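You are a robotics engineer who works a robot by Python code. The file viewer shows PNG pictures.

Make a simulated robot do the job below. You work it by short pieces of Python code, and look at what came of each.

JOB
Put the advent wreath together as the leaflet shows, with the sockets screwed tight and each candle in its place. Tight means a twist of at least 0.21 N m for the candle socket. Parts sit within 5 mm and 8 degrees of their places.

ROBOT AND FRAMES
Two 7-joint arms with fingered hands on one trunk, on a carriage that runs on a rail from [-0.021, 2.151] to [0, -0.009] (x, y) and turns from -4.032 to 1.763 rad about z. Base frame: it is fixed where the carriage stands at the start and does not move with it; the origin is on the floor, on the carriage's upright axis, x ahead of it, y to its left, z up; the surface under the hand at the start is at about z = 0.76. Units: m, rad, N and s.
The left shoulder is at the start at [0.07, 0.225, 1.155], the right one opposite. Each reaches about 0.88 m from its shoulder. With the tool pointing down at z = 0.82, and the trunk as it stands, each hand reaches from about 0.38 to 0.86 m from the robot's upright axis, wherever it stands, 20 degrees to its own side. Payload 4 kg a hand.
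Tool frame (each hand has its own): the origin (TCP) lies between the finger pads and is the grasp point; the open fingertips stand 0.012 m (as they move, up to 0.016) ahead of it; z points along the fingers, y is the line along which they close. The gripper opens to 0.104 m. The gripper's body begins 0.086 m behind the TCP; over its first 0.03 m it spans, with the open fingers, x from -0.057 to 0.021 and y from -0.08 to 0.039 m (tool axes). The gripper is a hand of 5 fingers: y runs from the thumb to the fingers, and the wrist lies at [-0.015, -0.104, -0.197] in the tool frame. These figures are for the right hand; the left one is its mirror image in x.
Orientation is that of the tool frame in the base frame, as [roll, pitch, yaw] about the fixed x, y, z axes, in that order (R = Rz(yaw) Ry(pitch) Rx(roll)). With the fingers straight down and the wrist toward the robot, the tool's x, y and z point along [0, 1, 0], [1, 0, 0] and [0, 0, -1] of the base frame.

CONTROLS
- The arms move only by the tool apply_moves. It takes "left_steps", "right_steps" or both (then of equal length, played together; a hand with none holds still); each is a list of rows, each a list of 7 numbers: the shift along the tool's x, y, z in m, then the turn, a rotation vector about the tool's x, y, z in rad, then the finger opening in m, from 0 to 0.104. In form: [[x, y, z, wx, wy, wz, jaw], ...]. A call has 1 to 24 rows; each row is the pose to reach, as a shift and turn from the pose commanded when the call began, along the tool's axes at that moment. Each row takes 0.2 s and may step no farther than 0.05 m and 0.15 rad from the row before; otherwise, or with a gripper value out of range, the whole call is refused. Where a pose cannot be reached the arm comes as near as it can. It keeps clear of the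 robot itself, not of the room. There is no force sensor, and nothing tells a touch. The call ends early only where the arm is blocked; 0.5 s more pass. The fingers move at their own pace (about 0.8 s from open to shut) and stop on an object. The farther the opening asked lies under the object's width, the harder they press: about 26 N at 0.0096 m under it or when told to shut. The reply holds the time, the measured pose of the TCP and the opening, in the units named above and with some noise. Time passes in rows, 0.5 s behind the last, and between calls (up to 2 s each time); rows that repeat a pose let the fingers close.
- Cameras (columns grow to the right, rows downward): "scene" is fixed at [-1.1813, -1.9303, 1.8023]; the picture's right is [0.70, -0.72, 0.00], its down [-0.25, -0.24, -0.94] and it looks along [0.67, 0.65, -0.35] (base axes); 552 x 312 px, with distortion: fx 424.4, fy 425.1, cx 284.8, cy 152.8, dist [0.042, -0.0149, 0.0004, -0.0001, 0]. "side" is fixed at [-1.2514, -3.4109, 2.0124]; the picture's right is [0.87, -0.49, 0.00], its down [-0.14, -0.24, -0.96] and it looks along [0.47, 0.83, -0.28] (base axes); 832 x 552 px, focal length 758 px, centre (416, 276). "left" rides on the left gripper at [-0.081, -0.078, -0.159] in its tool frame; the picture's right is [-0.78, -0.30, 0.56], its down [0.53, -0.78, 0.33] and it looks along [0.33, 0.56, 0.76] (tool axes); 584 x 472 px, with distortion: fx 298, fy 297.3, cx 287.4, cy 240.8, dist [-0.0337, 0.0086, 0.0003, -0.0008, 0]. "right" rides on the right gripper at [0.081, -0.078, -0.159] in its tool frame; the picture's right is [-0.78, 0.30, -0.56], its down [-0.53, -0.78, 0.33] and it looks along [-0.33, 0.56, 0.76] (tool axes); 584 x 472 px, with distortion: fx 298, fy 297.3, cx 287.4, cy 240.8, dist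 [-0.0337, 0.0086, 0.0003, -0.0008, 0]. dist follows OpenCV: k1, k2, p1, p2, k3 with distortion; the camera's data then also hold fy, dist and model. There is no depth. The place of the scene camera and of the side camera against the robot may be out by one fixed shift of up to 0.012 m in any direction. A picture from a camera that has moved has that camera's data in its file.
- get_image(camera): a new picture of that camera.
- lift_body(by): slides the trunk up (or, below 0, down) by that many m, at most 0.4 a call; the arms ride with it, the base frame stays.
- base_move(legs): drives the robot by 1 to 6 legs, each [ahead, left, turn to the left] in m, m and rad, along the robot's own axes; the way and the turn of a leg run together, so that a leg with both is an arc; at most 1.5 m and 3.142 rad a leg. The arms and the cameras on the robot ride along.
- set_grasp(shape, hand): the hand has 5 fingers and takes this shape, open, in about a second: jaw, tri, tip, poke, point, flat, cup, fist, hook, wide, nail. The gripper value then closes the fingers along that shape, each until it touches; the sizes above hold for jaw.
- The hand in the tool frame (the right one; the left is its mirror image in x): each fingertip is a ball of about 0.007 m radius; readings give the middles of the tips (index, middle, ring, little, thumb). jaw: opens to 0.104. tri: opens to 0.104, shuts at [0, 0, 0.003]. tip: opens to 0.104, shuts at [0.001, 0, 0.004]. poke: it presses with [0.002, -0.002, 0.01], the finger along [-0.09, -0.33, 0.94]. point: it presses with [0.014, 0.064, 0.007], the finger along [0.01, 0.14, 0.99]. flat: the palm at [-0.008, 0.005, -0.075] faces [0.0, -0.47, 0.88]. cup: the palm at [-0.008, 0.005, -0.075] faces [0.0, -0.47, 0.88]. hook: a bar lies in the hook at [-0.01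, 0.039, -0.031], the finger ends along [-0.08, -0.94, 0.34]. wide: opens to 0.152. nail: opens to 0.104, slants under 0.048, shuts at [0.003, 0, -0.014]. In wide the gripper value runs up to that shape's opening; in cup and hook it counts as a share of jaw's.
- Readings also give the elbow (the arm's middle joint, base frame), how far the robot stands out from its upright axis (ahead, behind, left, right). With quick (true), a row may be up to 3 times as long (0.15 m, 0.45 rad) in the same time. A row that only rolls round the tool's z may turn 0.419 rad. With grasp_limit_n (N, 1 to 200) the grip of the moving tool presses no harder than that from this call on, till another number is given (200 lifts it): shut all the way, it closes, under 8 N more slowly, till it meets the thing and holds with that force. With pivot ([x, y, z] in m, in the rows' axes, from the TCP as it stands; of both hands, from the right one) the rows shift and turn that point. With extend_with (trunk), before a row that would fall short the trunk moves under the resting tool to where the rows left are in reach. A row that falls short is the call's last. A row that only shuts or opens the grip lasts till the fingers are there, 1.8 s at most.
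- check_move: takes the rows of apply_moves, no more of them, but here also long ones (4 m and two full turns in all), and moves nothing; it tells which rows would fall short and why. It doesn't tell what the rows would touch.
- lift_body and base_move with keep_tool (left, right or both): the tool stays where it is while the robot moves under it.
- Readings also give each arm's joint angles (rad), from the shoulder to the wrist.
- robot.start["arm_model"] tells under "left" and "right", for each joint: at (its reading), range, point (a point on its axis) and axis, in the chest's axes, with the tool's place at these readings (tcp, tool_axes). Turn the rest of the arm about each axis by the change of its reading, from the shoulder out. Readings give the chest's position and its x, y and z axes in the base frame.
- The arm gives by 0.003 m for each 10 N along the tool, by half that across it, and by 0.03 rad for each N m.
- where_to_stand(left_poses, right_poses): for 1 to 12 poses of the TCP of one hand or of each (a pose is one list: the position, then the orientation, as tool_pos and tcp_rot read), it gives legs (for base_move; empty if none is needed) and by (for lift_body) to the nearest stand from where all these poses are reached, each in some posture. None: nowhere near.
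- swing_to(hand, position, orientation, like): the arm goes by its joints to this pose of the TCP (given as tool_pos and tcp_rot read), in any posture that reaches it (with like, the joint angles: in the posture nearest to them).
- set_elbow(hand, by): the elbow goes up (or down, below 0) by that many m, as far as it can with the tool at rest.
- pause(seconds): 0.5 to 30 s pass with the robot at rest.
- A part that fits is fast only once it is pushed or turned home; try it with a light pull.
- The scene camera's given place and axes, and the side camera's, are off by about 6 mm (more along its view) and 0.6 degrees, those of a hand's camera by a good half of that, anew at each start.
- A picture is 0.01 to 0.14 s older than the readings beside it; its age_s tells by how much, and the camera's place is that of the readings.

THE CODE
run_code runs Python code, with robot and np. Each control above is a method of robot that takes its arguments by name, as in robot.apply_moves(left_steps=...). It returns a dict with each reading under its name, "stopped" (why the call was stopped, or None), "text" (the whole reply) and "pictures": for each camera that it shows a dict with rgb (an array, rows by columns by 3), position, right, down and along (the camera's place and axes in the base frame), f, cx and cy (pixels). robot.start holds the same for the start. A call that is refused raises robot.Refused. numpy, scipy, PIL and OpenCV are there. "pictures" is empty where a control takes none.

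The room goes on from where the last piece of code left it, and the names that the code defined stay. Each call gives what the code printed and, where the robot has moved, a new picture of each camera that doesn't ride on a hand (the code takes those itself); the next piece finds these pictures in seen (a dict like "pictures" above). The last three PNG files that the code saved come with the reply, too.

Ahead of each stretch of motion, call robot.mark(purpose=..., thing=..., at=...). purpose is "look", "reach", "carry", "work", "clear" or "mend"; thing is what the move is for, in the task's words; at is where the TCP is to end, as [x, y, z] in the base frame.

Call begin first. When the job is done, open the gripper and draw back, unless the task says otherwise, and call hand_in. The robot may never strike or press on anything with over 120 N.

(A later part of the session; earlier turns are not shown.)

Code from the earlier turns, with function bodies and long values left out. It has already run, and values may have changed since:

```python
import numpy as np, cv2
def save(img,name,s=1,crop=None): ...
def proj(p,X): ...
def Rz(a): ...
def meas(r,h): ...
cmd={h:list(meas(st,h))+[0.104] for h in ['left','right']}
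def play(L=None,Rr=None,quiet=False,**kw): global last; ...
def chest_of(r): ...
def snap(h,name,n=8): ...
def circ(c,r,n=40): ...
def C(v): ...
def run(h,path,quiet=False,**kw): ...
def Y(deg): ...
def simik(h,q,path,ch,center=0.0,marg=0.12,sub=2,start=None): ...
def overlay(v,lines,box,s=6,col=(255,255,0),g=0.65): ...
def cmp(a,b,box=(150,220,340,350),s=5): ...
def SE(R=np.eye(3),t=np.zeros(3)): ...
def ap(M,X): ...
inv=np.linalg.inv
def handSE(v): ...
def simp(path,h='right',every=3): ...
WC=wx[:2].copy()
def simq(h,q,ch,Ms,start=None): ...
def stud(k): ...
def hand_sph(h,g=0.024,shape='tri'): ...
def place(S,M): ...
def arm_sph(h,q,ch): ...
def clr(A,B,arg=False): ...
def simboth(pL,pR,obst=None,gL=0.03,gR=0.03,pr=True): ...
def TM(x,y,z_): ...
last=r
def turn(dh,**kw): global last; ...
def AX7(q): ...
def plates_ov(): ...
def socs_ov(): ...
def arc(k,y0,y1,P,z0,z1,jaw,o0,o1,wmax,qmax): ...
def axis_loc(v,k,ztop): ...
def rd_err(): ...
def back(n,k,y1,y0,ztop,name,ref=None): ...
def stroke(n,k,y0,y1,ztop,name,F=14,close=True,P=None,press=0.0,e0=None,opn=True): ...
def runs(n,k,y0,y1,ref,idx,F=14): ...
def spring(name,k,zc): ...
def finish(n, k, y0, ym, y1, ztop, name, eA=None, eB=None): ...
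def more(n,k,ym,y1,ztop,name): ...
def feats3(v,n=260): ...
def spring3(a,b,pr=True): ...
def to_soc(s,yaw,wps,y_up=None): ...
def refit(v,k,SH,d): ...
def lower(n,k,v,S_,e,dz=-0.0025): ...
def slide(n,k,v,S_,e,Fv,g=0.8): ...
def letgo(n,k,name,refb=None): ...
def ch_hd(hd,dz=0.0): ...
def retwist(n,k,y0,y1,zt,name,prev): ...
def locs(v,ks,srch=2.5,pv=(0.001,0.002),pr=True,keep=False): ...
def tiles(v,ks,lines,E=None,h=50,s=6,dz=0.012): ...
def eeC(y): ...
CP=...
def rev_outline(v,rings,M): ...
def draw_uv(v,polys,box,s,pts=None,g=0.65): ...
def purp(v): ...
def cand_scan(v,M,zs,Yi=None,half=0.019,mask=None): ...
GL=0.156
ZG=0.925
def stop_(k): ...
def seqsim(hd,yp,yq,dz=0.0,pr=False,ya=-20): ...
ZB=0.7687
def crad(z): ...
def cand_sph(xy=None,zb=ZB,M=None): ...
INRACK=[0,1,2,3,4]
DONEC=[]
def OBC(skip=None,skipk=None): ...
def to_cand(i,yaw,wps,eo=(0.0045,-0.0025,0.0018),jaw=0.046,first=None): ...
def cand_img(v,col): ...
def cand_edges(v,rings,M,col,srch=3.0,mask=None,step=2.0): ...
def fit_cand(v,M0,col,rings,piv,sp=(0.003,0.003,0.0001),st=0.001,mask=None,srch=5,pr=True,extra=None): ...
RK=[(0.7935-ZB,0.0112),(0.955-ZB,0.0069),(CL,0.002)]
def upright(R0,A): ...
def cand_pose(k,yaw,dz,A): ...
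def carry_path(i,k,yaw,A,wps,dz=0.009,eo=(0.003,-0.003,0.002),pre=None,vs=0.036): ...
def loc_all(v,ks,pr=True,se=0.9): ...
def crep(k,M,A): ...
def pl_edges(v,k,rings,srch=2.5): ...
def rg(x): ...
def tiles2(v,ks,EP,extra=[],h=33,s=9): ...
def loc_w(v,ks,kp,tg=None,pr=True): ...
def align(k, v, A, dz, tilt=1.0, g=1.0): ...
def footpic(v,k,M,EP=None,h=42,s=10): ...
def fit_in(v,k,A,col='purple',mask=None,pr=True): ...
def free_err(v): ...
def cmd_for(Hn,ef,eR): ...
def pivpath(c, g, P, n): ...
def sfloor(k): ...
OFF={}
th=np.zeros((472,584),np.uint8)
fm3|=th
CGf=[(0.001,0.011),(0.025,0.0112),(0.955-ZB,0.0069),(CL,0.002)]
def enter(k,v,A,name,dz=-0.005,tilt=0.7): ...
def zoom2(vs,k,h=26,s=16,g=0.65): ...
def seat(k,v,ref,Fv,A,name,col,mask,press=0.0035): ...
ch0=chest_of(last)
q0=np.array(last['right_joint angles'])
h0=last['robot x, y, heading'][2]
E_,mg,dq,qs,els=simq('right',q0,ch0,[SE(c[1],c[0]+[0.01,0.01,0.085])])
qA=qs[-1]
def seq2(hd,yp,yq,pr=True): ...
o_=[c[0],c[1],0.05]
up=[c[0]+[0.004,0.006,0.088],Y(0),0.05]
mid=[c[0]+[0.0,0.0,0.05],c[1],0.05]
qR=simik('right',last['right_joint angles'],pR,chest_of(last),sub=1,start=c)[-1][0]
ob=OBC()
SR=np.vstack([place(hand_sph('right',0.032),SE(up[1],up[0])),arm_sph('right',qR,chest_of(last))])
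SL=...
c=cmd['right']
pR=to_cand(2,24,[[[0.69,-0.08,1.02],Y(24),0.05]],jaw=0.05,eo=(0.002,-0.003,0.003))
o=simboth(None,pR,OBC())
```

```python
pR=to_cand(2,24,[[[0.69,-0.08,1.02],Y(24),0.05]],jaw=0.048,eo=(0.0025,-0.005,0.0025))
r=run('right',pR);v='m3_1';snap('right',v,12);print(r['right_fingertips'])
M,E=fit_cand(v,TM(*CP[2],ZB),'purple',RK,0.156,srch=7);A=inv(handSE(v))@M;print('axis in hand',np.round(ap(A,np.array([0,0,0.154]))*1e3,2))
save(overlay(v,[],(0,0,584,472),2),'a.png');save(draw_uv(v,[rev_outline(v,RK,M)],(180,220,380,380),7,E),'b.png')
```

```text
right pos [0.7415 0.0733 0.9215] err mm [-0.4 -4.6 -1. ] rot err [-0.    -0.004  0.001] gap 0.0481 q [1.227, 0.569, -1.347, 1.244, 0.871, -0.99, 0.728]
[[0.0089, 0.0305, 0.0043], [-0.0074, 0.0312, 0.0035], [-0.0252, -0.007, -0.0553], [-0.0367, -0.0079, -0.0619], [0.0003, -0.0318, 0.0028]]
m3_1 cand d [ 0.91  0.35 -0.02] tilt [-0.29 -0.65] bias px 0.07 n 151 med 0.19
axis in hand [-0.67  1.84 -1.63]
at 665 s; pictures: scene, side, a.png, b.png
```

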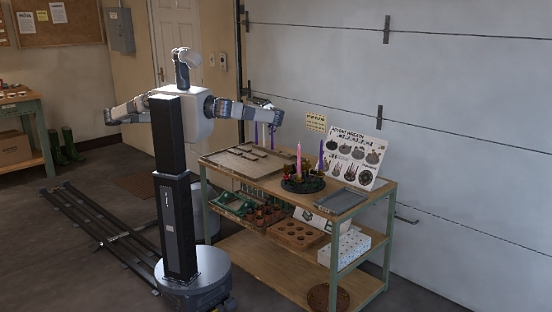

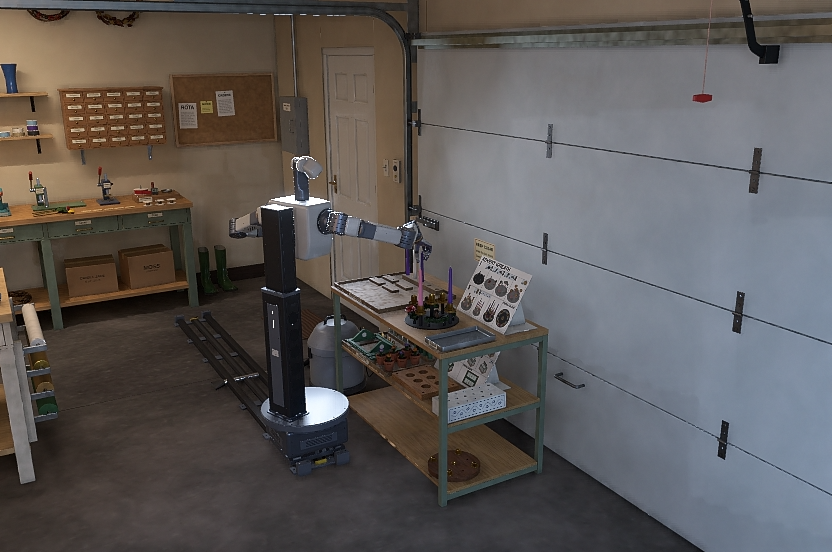

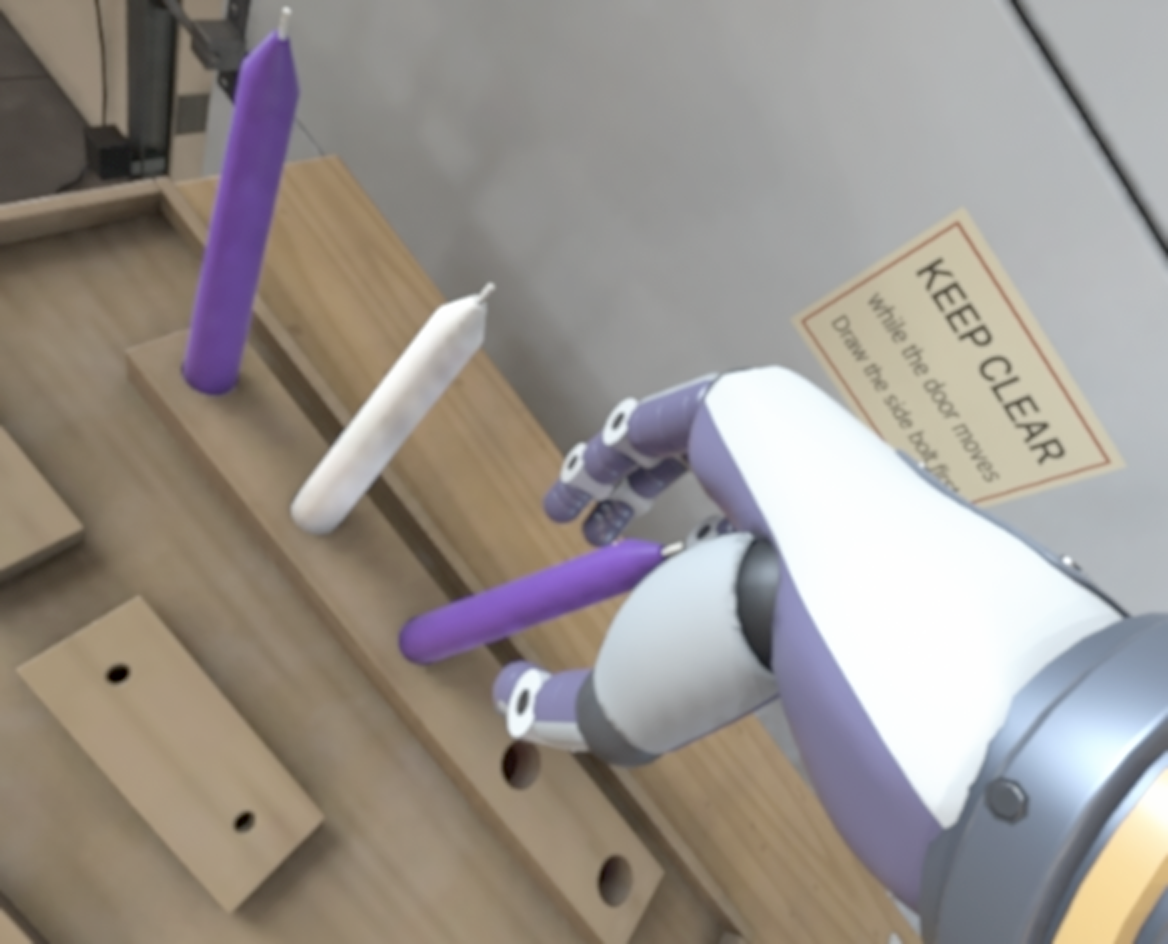

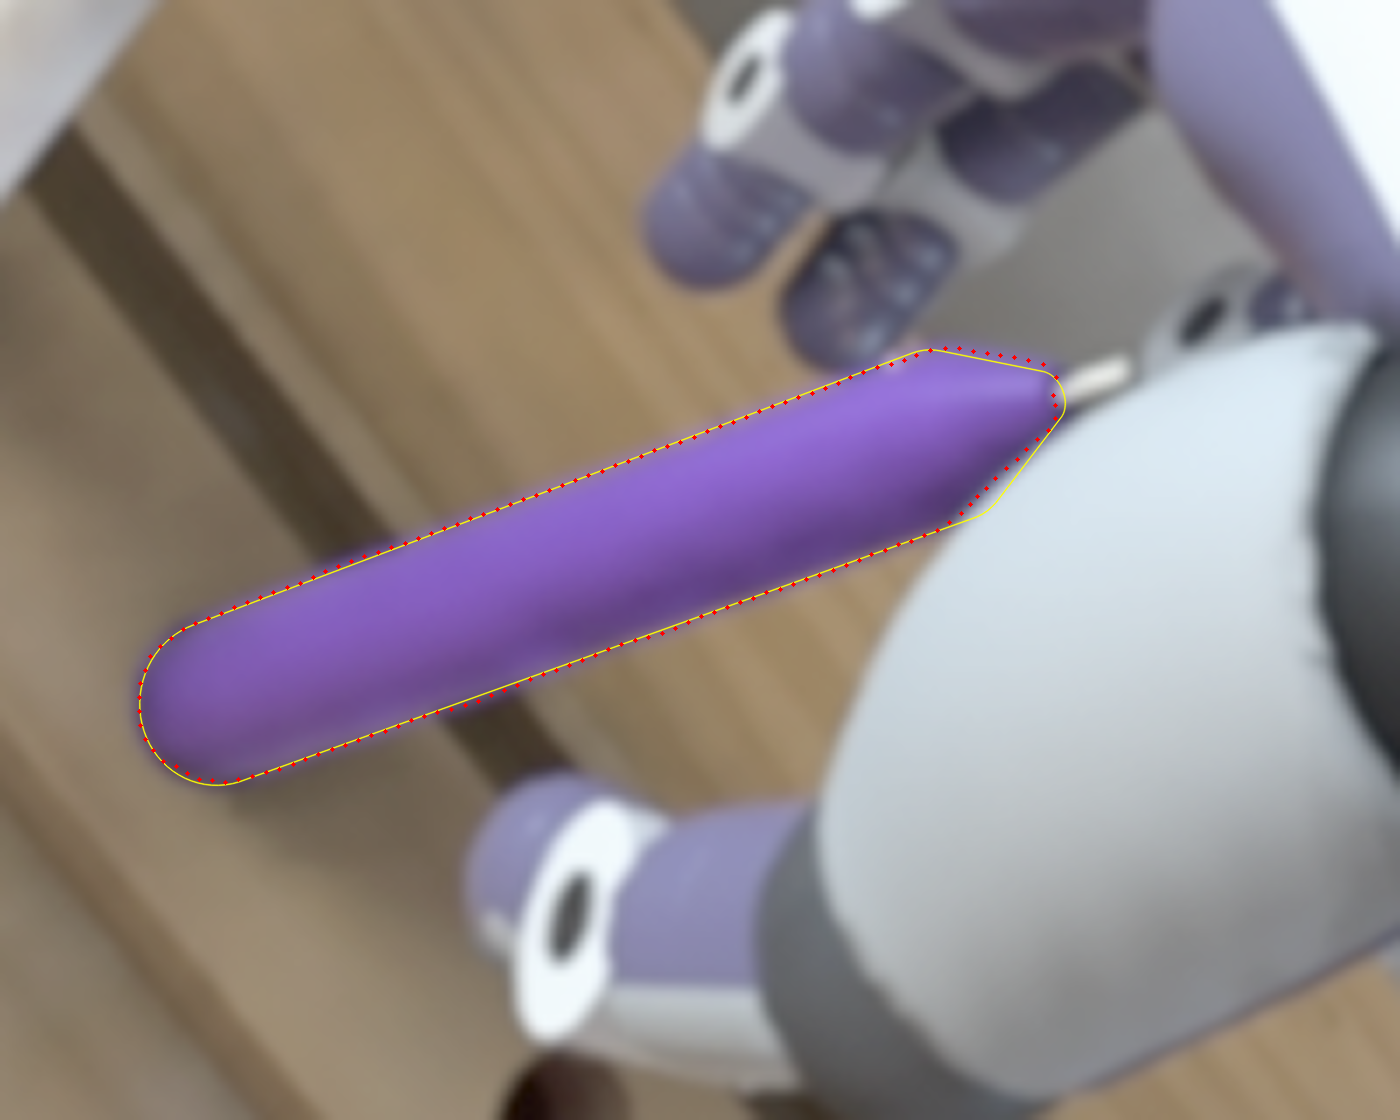

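```python
def grip_cand(i,v,name,col='purple',want=(-0.0004,0.0005),F=6):
    M,E=fit_cand(v,TM(*CP[i],ZB),col,RK,0.156,srch=7,mask=cv2.dilate(th,np.ones((5,5),np.uint8)),st=0.0005);A=inv(handSE(v))@M;a=ap(A,np.array([0,0,0.154]));print('axis in hand',np.round(a*1e3,2))
    c=cmd['right'];d=np.r_[a[:2]-np.array(want),0];pre=[[c[0],c[1],0.0]];D=np.eye(4)
    if abs(d[0])>0.0008 or abs(d[1])>0.0012:
        p=c[0]+c[1]@d;pre=[[p,c[1],0.036],[p,c[1],0.0]];D=SE(np.eye(3),-d)
    r=play(Rr=pre,grasp_limit_n=F);print(r['right_fingertips']);snap('right',name,12)
    M2,E=fit_cand(name,handSE(name)@D@A,col,RK,0.0,sp=(0.001,0.001,0.0001),st=0.01,mask=fm3,srch=4);A2=inv(handSE(name))@M2;print('axis in hand',np.round(ap(A2,np.array([0,0,0.154]))*1e3,2),np.degrees(A2[:2,2]))
    save(np.hstack([overlay(name,[],(180,240,350,360),5),draw_uv(name,[rev_outline(name,RK,M2)],(180,240,350,360),5,E)]),'b.png');return A2
A2=grip_cand(2,'m3_1','m3_2')
for i in (3,4):
    M,E=fit_cand('m3_1',TM(*CP[i],ZB),'purple' if i==4 else 'white',RK,0.156,srch=7,st=0.0005);OFF[i]=M[:2,3]-CP[i]
```

```text
m3_1 cand d [ 2.39 -0.36 -0.02] tilt [ 0.02 -0.02] bias px 0.14 n 130 med 0.11
axis in hand [-1.9   2.88 -1.62]
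right pos [0.745  0.0722 0.9229] err mm [ 0.3 -5.3  0.4] rot err [-0.    -0.004  0.001] gap 0.0055 q [1.229, 0.565, -1.346, 1.229, 0.88, -0.984, 0.714]
[[0.0104, 0.0093, 0.0048], [-0.0088, 0.0094, 0.0037], [-0.0248, -0.0072, -0.0555], [-0.0356, -0.008, -0.0617], [-0.0015, -0.0152, 0.0022]]
m3_2 cand d [-1.32  1.12 -0.  ] tilt [ 0.33 -0.15] bias px 0.13 n 85 med 0.13
axis in hand [ 0.51 -0.98 -1.62] [-0.4815 -0.0388]
m3_1 cand d [ 3.04 -0.53 -0.03] tilt [ 0.01 -0.01] bias px 0.55 n 159 med 0.11
m3_1 cand d [ 2.77 -0.21 -0.04] tilt [ 0.   -0.02] bias px -0.11 n 200 med 0.15
at 667 s; pictures: scene, side, b.png
```

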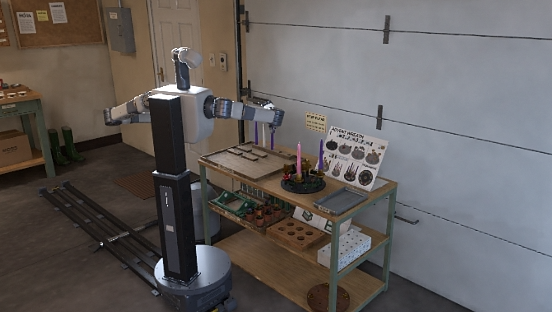

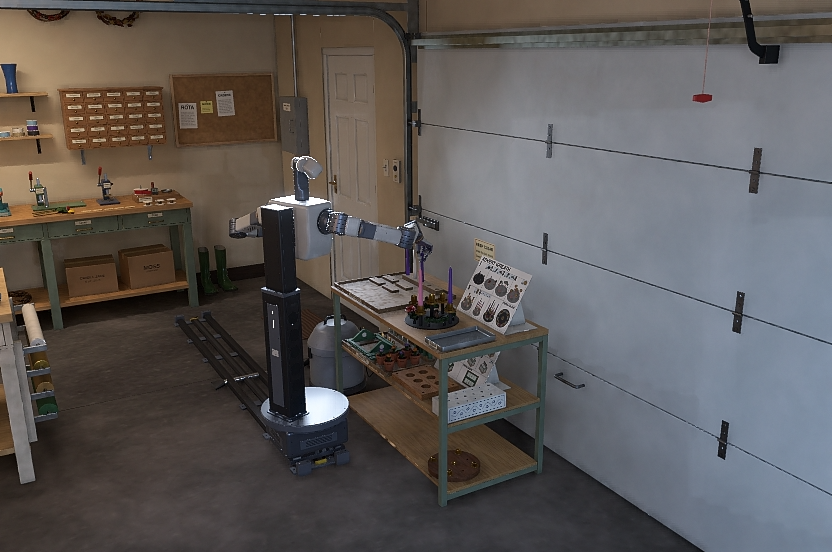

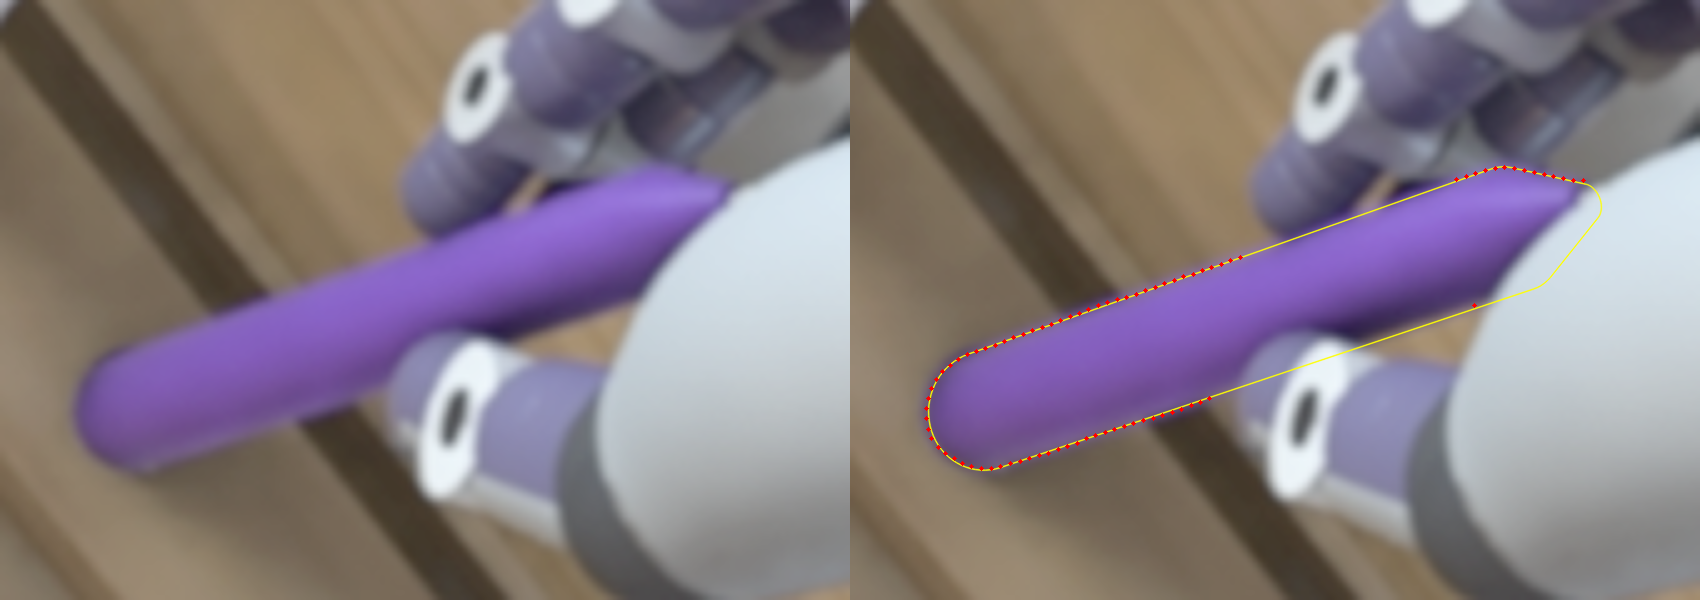

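```python
def liftpre(c): return [[c[0]+[0.0002,0,0.004],c[1],0.0],[c[0]+[0.0004,0,0.014],c[1],0.0],[c[0]+[0.0005,0,0.03],c[1],0.0]]
c=cmd['right'];pre=liftpre(c);up=pre[-1]
pR,o,cl=carry_path(2,'NL',38,A2,[[up[0]+[-0.006,-0.008,0.03],c[1],0.0],[[0.66,-0.06,1.03],Y(28),0.0],[[0.52,-0.255,1.062],Y(35),0.0]],pre=pre,dz=0.008,eo=(0.0025,-0.0045,0.0005));_=simp(pR,every=5)
assert o[:,2].min()>0.02 and cl[4:-3].min()>0.008 and o[:,6].min()>0.2
robot.mark(purpose='carry',thing='purple candle to the near-left socket',at=[0.467,-0.331,1.003])
r=run('right',pR);v='m3_3';snap('right',v,14);print(r['right_fingertips']);INRACK.remove(2)
save(overlay(v,plates_ov()+socs_ov()+[circ([*WC,0.766],0.1327,80)],(0,0,584,472),2),'a.png')
save(cmp('m3_2',v,(150,240,350,370),4),'c.png')
```

```text
rows 22 arm-arm 0.340 (row 14) obst L 0.235 R 0.045 (row 0) ik err [0.0001 0.0001] marg [0.5  0.28] 
 qL [-0.19  1.2  -0.19  2.01 -0.17 -0.33 -0.05] qR [ 1.28  2.14 -1.45  2.23  1.8  -0.75 -0.31] elbows [-0.13  0.53  1.11] [ 0.1  -0.52  1.29]
candle clr [0.057 0.057 0.057 0.061 0.079 0.109 0.14  0.171 0.152 0.135 0.121 0.111 0.106 0.108 0.099 0.084 0.063 0.039 0.02  0.01  0.007 0.004]
0 [ 1.24  0.55 -1.34  1.22  0.88 -1.    0.72] [ 0.47 -0.24  1.15] 0.0001 m 0.95
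5 [ 1.3   0.75 -1.3   1.5   0.96 -1.13  0.72] [ 0.46 -0.3   1.18] 0.0000 m 0.88
10 [ 1.27  1.26 -1.23  1.97  1.15 -1.11  0.61] [ 0.37 -0.44  1.21] 0.0000 m 0.54
15 [ 1.24  1.84 -1.24  2.21  1.54 -0.89  0.18] [ 0.2  -0.52  1.27] 0.0000 m 0.30
20 [ 1.28  2.14 -1.44  2.23  1.8  -0.75 -0.31] [ 0.1  -0.52  1.29] 0.0000 m 0.29
21 [ 1.28  2.14 -1.45  2.23  1.8  -0.75 -0.31] [ 0.1  -0.52  1.29] 0.0000 m 0.29
right pos [ 0.4683 -0.3321  1.0306] err mm [ 2.9 -5.7 -0.3] rot err [-0.008 -0.002  0.002] gap 0.0045 q [1.293, 2.143, -1.447, 2.213, 1.806, -0.77, -0.325]
[[0.0098, 0.009, 0.0048], [-0.0091, 0.0084, 0.0045], [-0.0241, -0.004, -0.065], [-0.0368, -0.0053, -0.0701], [-0.0012, -0.0126, 0.003]]
at 672 s; pictures: scene, side, a.png, c.png
```

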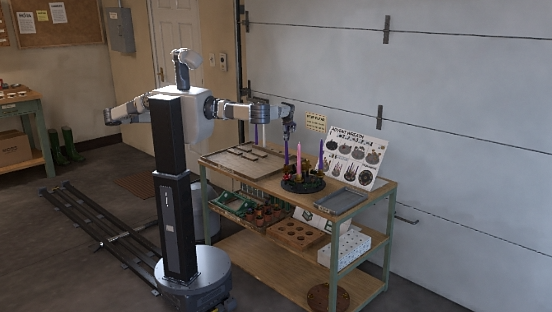

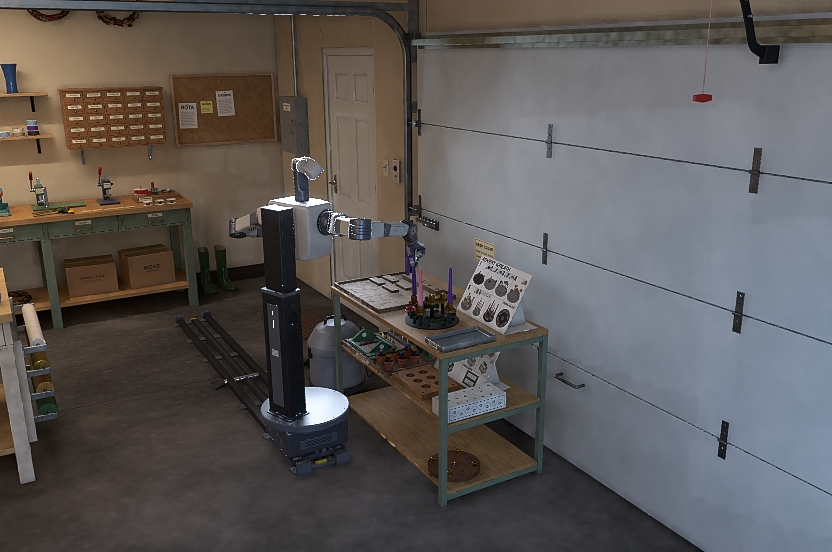

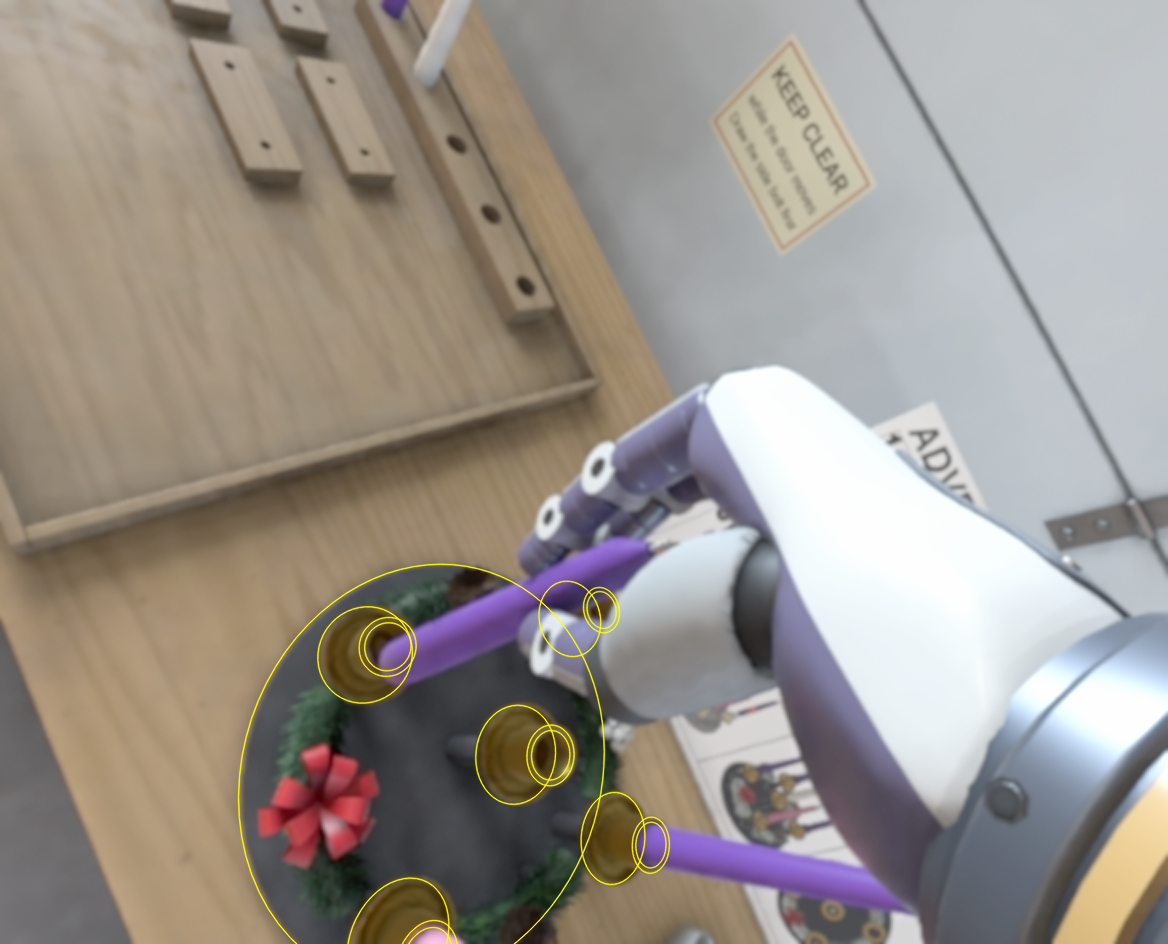

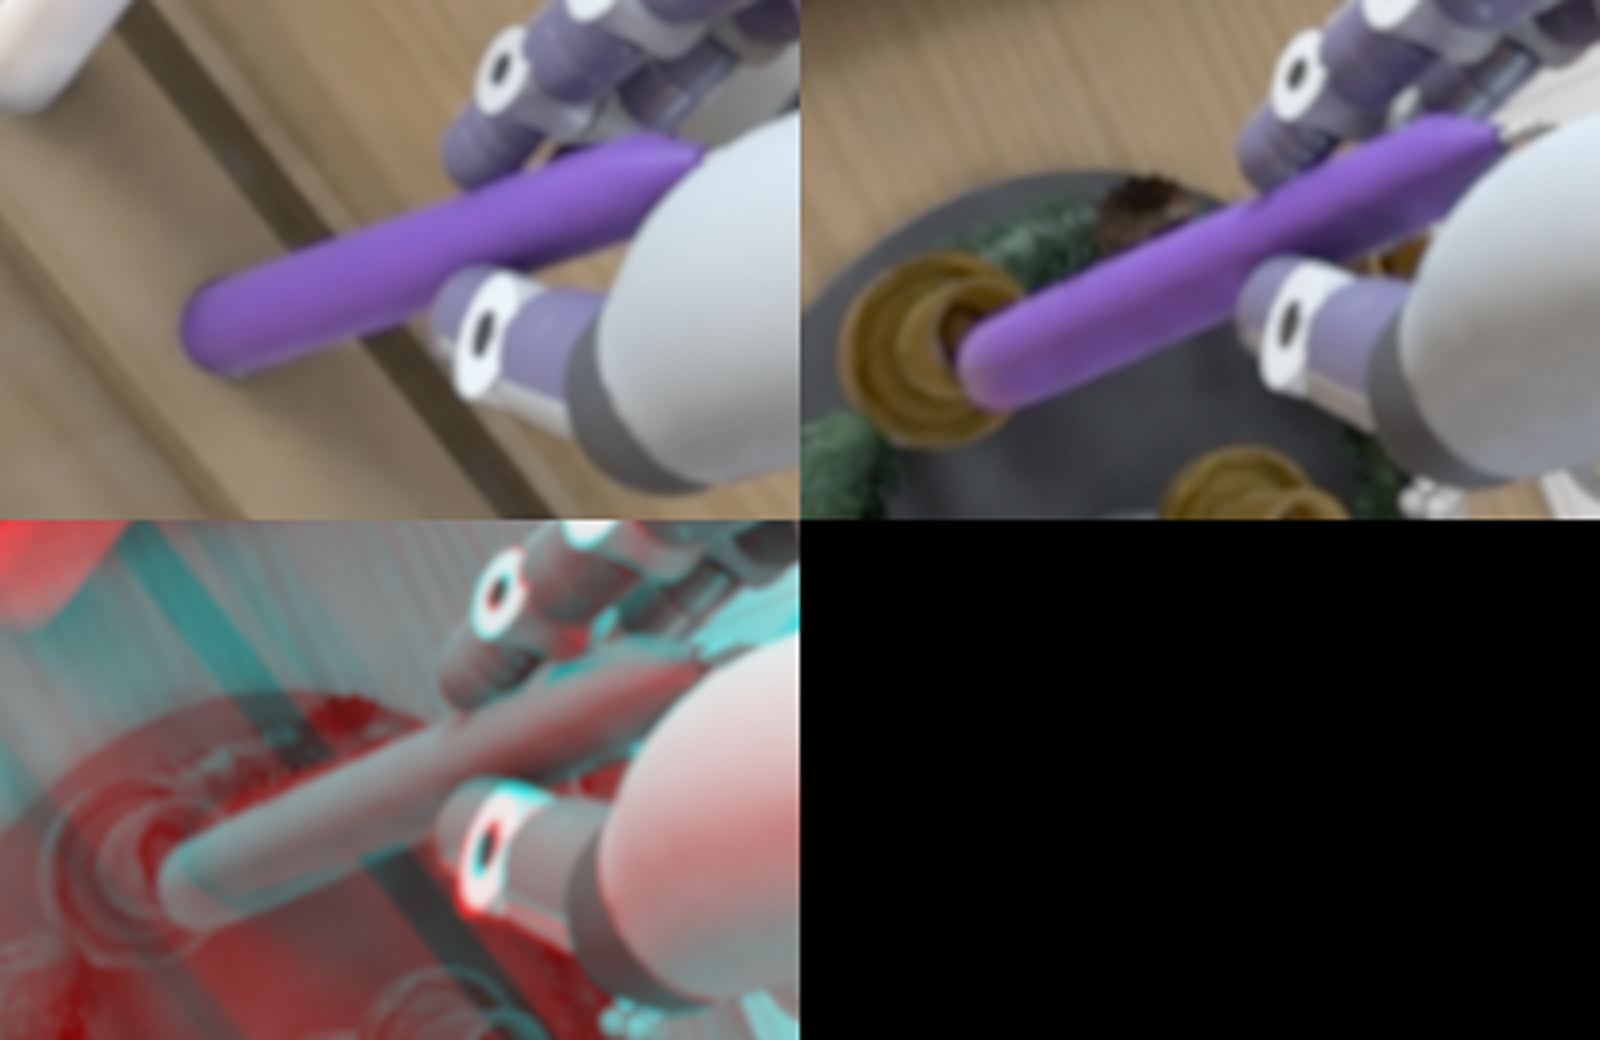

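```python
v='m3_3';E0,EP=loc_w(v,['C','NL'],['C','NL','FR','NR'],'NL')
A2b=A2@SE(np.eye(3),[0,0,-0.0007])
M3,E=fit_cand(v,handSE(v)@A2b,'purple',CGf,0.150,sp=(0.0012,0.0012,0.0005),st=0.06,mask=fm3,srch=9);A3=inv(handSE(v))@M3;e=crep('NL',M3,A3);print('err',np.round(free_err(v)[0]*1e3,1))
save(tiles2(v,['NL','C','FR'],EP,h=36,s=8),'a.png');save(footpic(v,'NL',M3,EP),'b.png')
save(draw_uv(v,[rev_outline(v,CGf,M3)],(170,250,350,360),8,E),'c.png')
```

```text
m3_3 dv [-1.56 -0.32 -1.63  0.9  -1.13 -0.84] {'C': (25, 0.1), 'NL': (15, 0.19)} plates {'C': (49, 0.47), 'NL': (47, 0.33), 'FR': (41, 0.59), 'NR': (33, 0.43)}
m3_3 cand d [-0.29  1.11 -0.13] tilt [-2.82  0.73] bias px 0.49 n 100 med 0.14
grip pt [ 1.87 -0.6  -2.8 ] tilt in hand [1.8  1.78] | world tilt [-0.19  3.37] foot from mouth [-1.88 -8.76  7.02]
err [ 0.7 -5.4  0.1]
at 672 s; pictures: a.png, b.png, c.png
```

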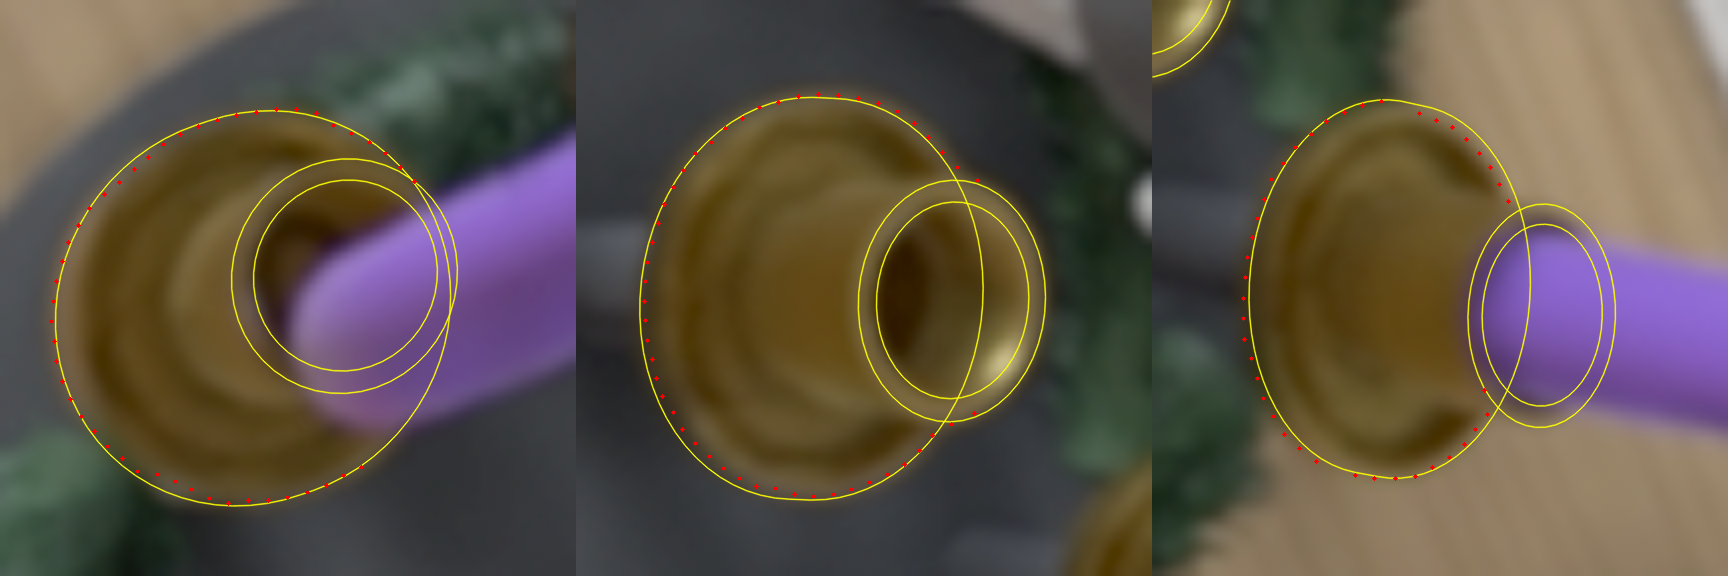

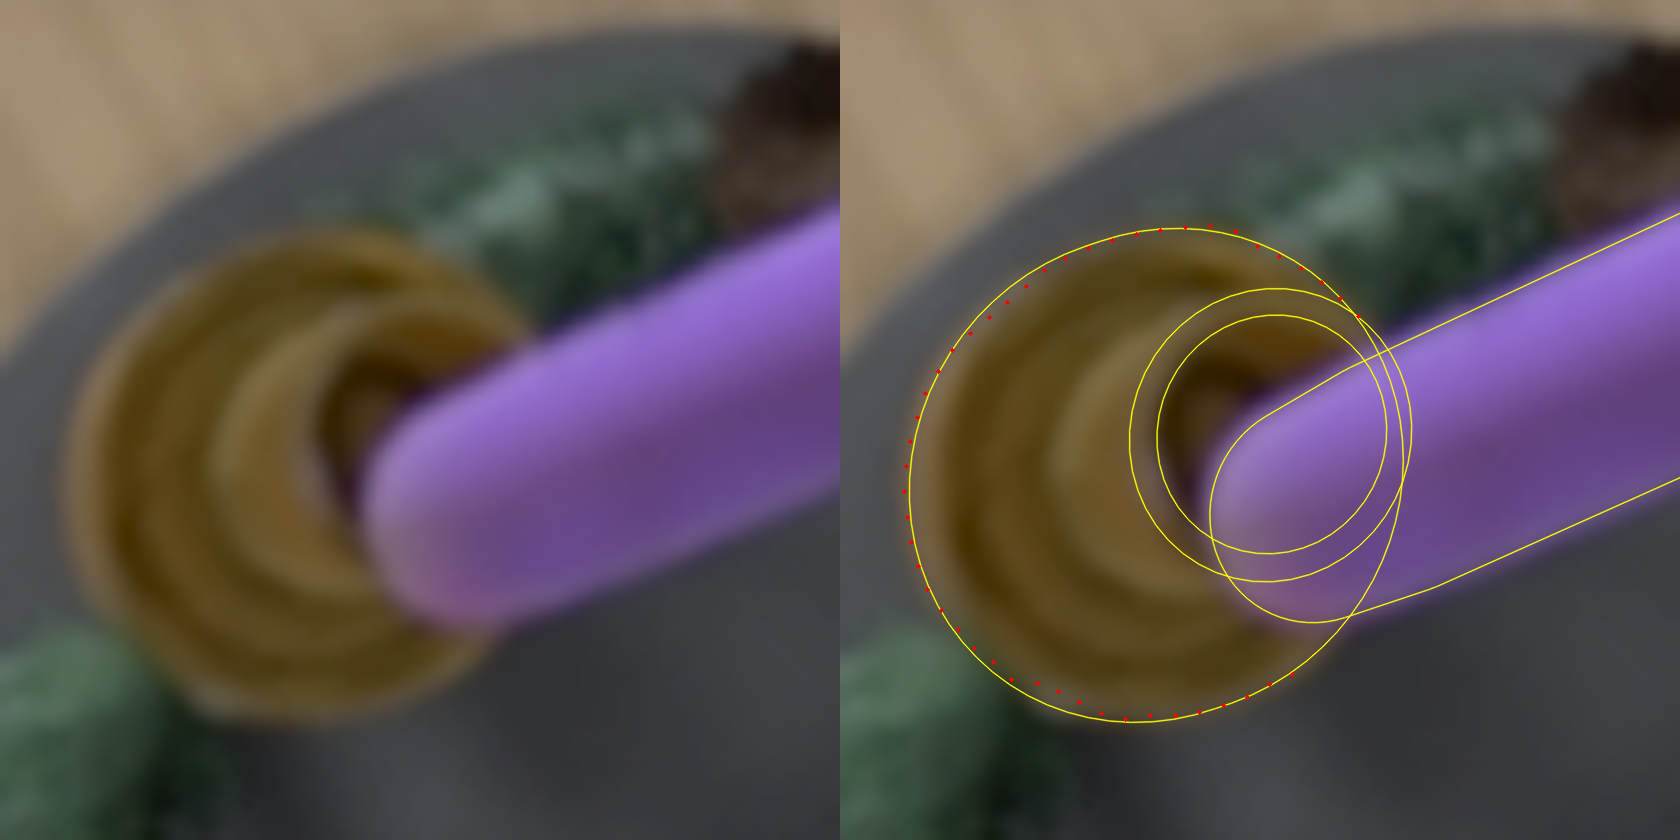

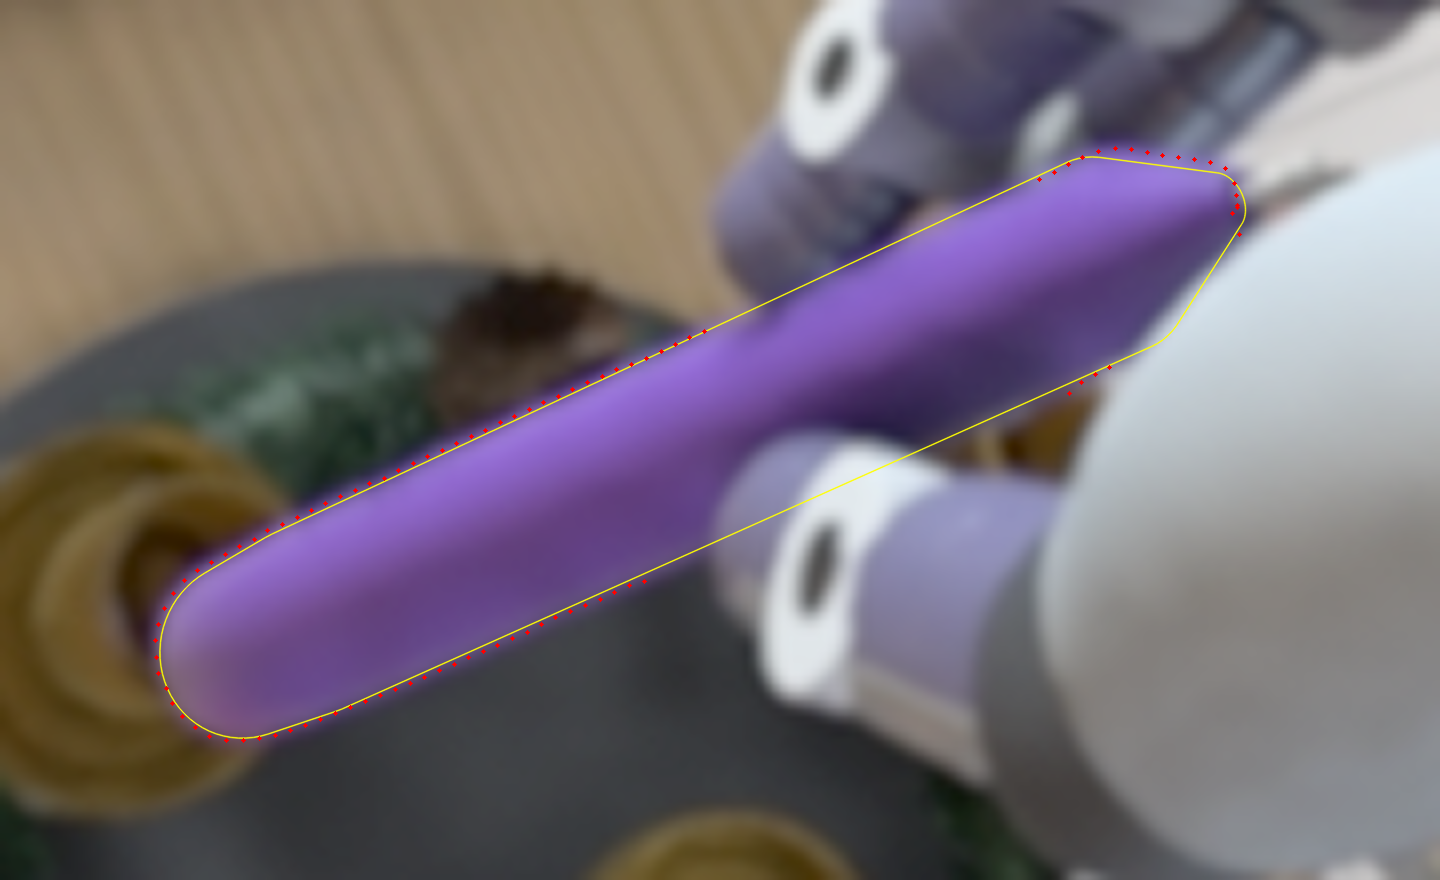

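```python
c=cmd['right'];g1=align('NL',v,A3,0.003);r=play(Rr=pivpath(c,g1,A3[:3,3],3));v='m3_4';snap('right',v,14);print(r['right_fingertips'])
E0,EP=loc_w(v,['C'],['C','NL','FR','NR'],'NL')
M4,E=fit_cand(v,handSE(v)@A3,'purple',CGf,0.150,sp=(0.0008,0.0008,0.0004),st=0.06,mask=fm3,srch=5);A4=inv(handSE(v))@M4;e=crep('NL',M4,A4);print('err',np.round(free_err(v)[0]*1e3,1))
save(footpic(v,'NL',M4,EP),'b.png');save(cmp('m3_3',v,(150,240,350,370),4),'c.png')
```

```text
right pos [ 0.4699 -0.3315  1.0255] err mm [ 2.1 -4.8 -1.6] rot err [-0.005 -0.008  0.   ] gap 0.0032 q [1.326, 2.143, -1.497, 2.18, 1.887, -0.747, -0.4]
[[0.0098, 0.009, 0.0048], [-0.0091, 0.0084, 0.0045], [-0.0241, -0.004, -0.065], [-0.0368, -0.0053, -0.0701], [-0.0001, -0.0132, 0.0044]]
m3_4 dv [-0.03 -0.05 -0.65  0.46  0.28 -3.25] {'C': (25, 0.11)} plates {'C': (51, 0.48), 'NL': (50, 0.25), 'FR': (44, 0.58), 'NR': (19, 0.65)}
m3_4 cand d [-0.52  0.65 -0.14] tilt [ 0.3  -1.58] bias px 0.37 n 96 med 0.25
grip pt [ 2.71 -0.98 -2.63] tilt in hand [2.17 0.21] | world tilt [-1.72 -0.77] foot from mouth [4.06 3.25 2.68]
err [ 0.9 -4.7 -0.1]
at 673 s; pictures: scene, side, b.png, c.png
```

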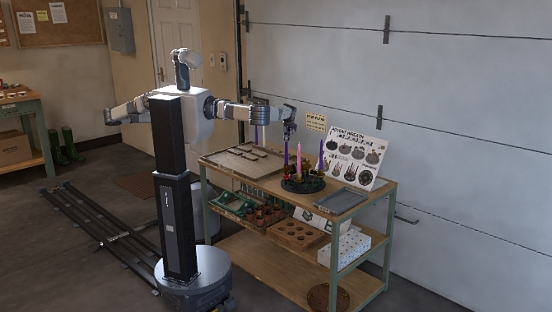

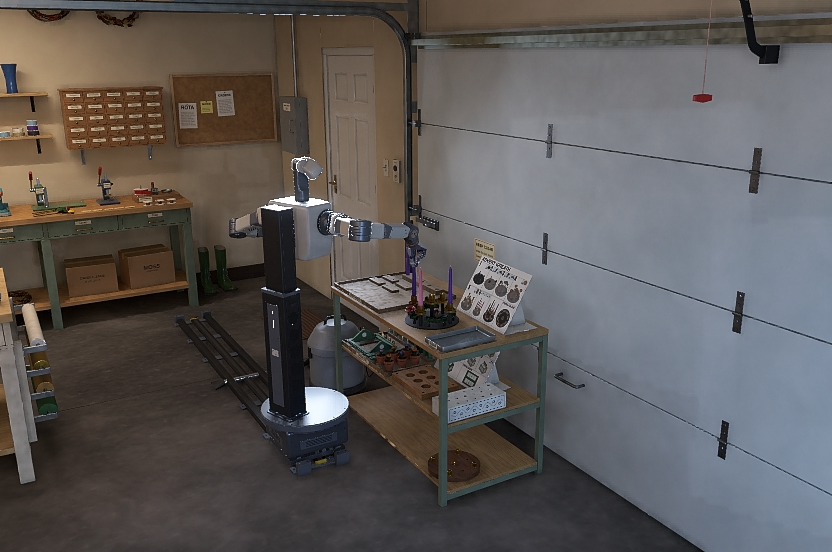

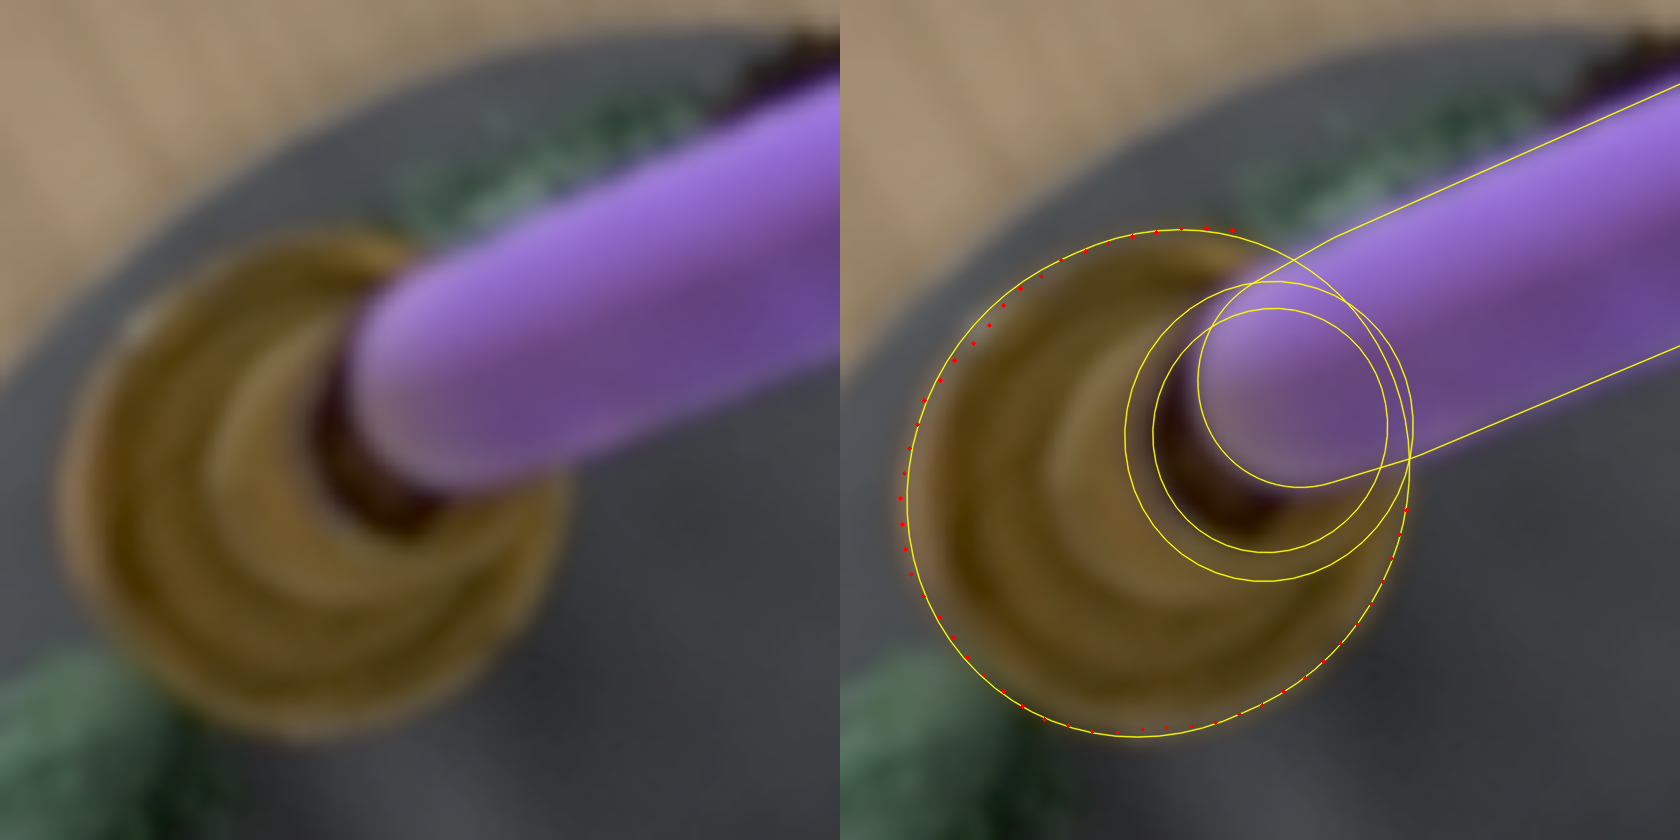

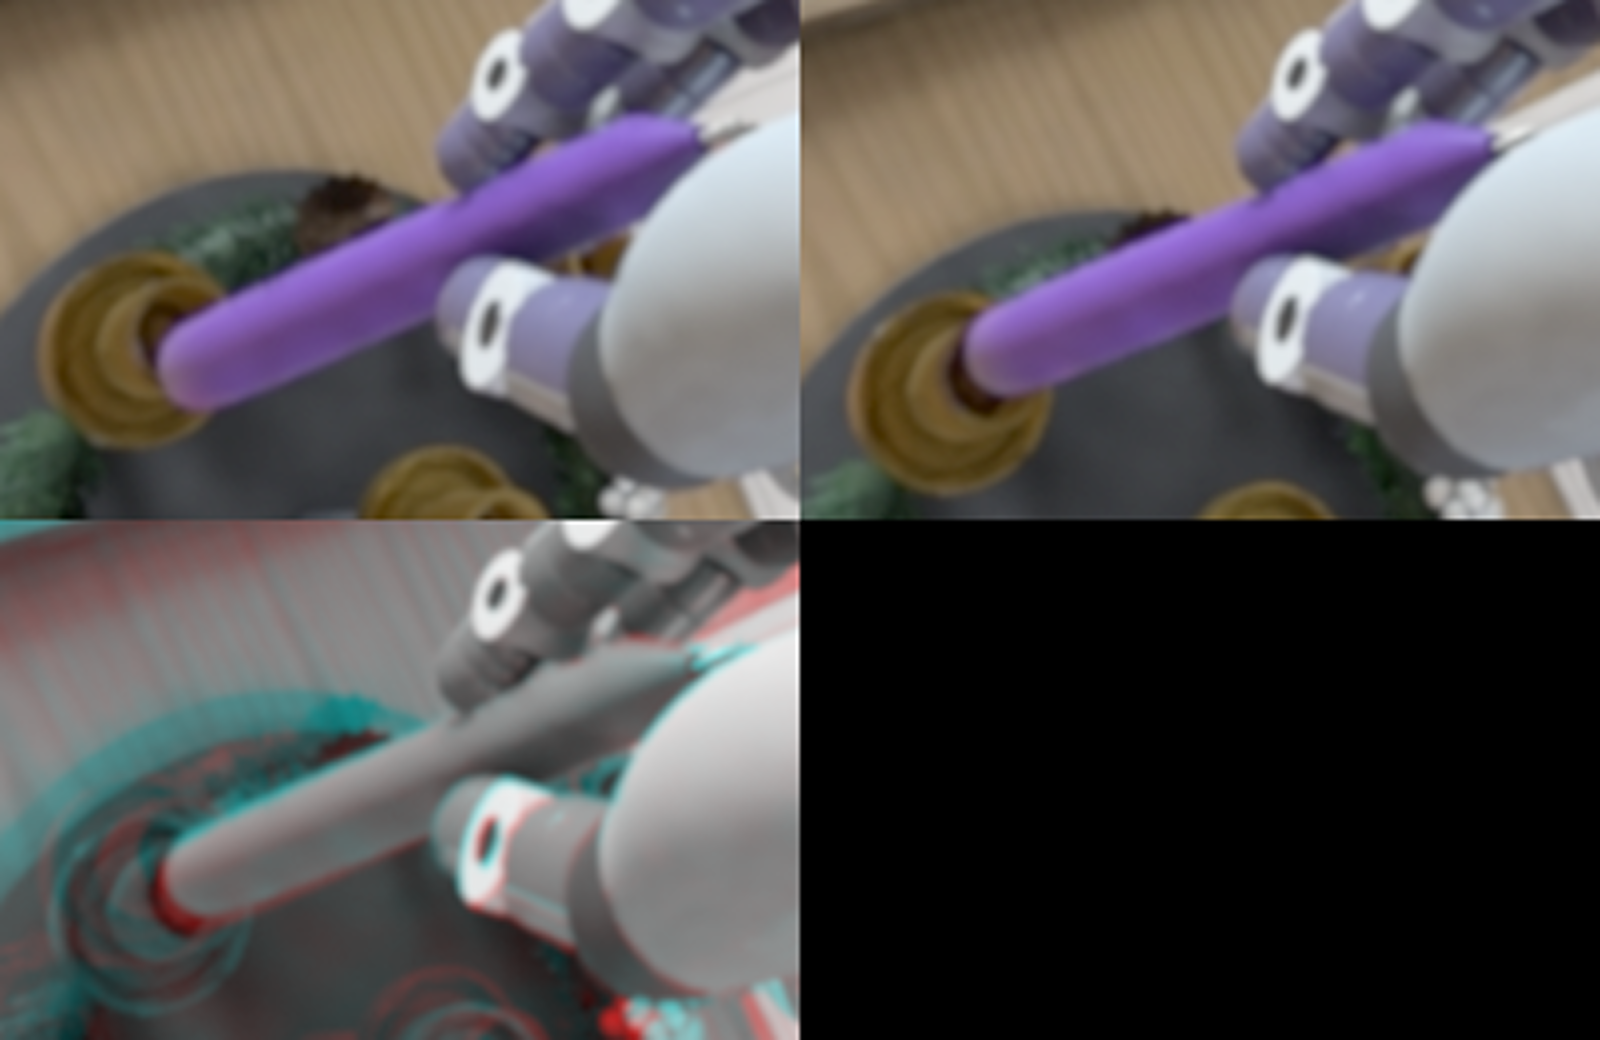

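```python
e,Fv=enter('NL','m3_4',A4,'m3_5',dz=-0.004,tilt=0.0)
```

```text
right pos [ 0.4656 -0.3351  1.021 ] err mm [ 1.9 -5.2  0.6] rot err [-0.006 -0.008  0.001] gap 0.0032 q [1.326, 2.154, -1.52, 2.183, 1.888, -0.733, -0.421]
[[0.0098, 0.009, 0.0048], [-0.0091, 0.0084, 0.0045], [-0.0241, -0.004, -0.065], [-0.0368, -0.0053, -0.0701], [0.0005, -0.0136, 0.0032]]
m3_5 n 63 d [-0.12 -0.79 -0.43 -2.68 -3.03  0.59] med res 0.17
err [ 1.3 -3.5  1.8] before [ 0.9 -4.7 -0.1]
grip pt [ 2.71 -0.98 -2.63] tilt in hand [2.17 0.21] | world tilt [-1.52 -0.69] foot from mouth [-0.06  0.99 -2.04]
at 674 s; pictures: scene, side, b.png, c.png
```

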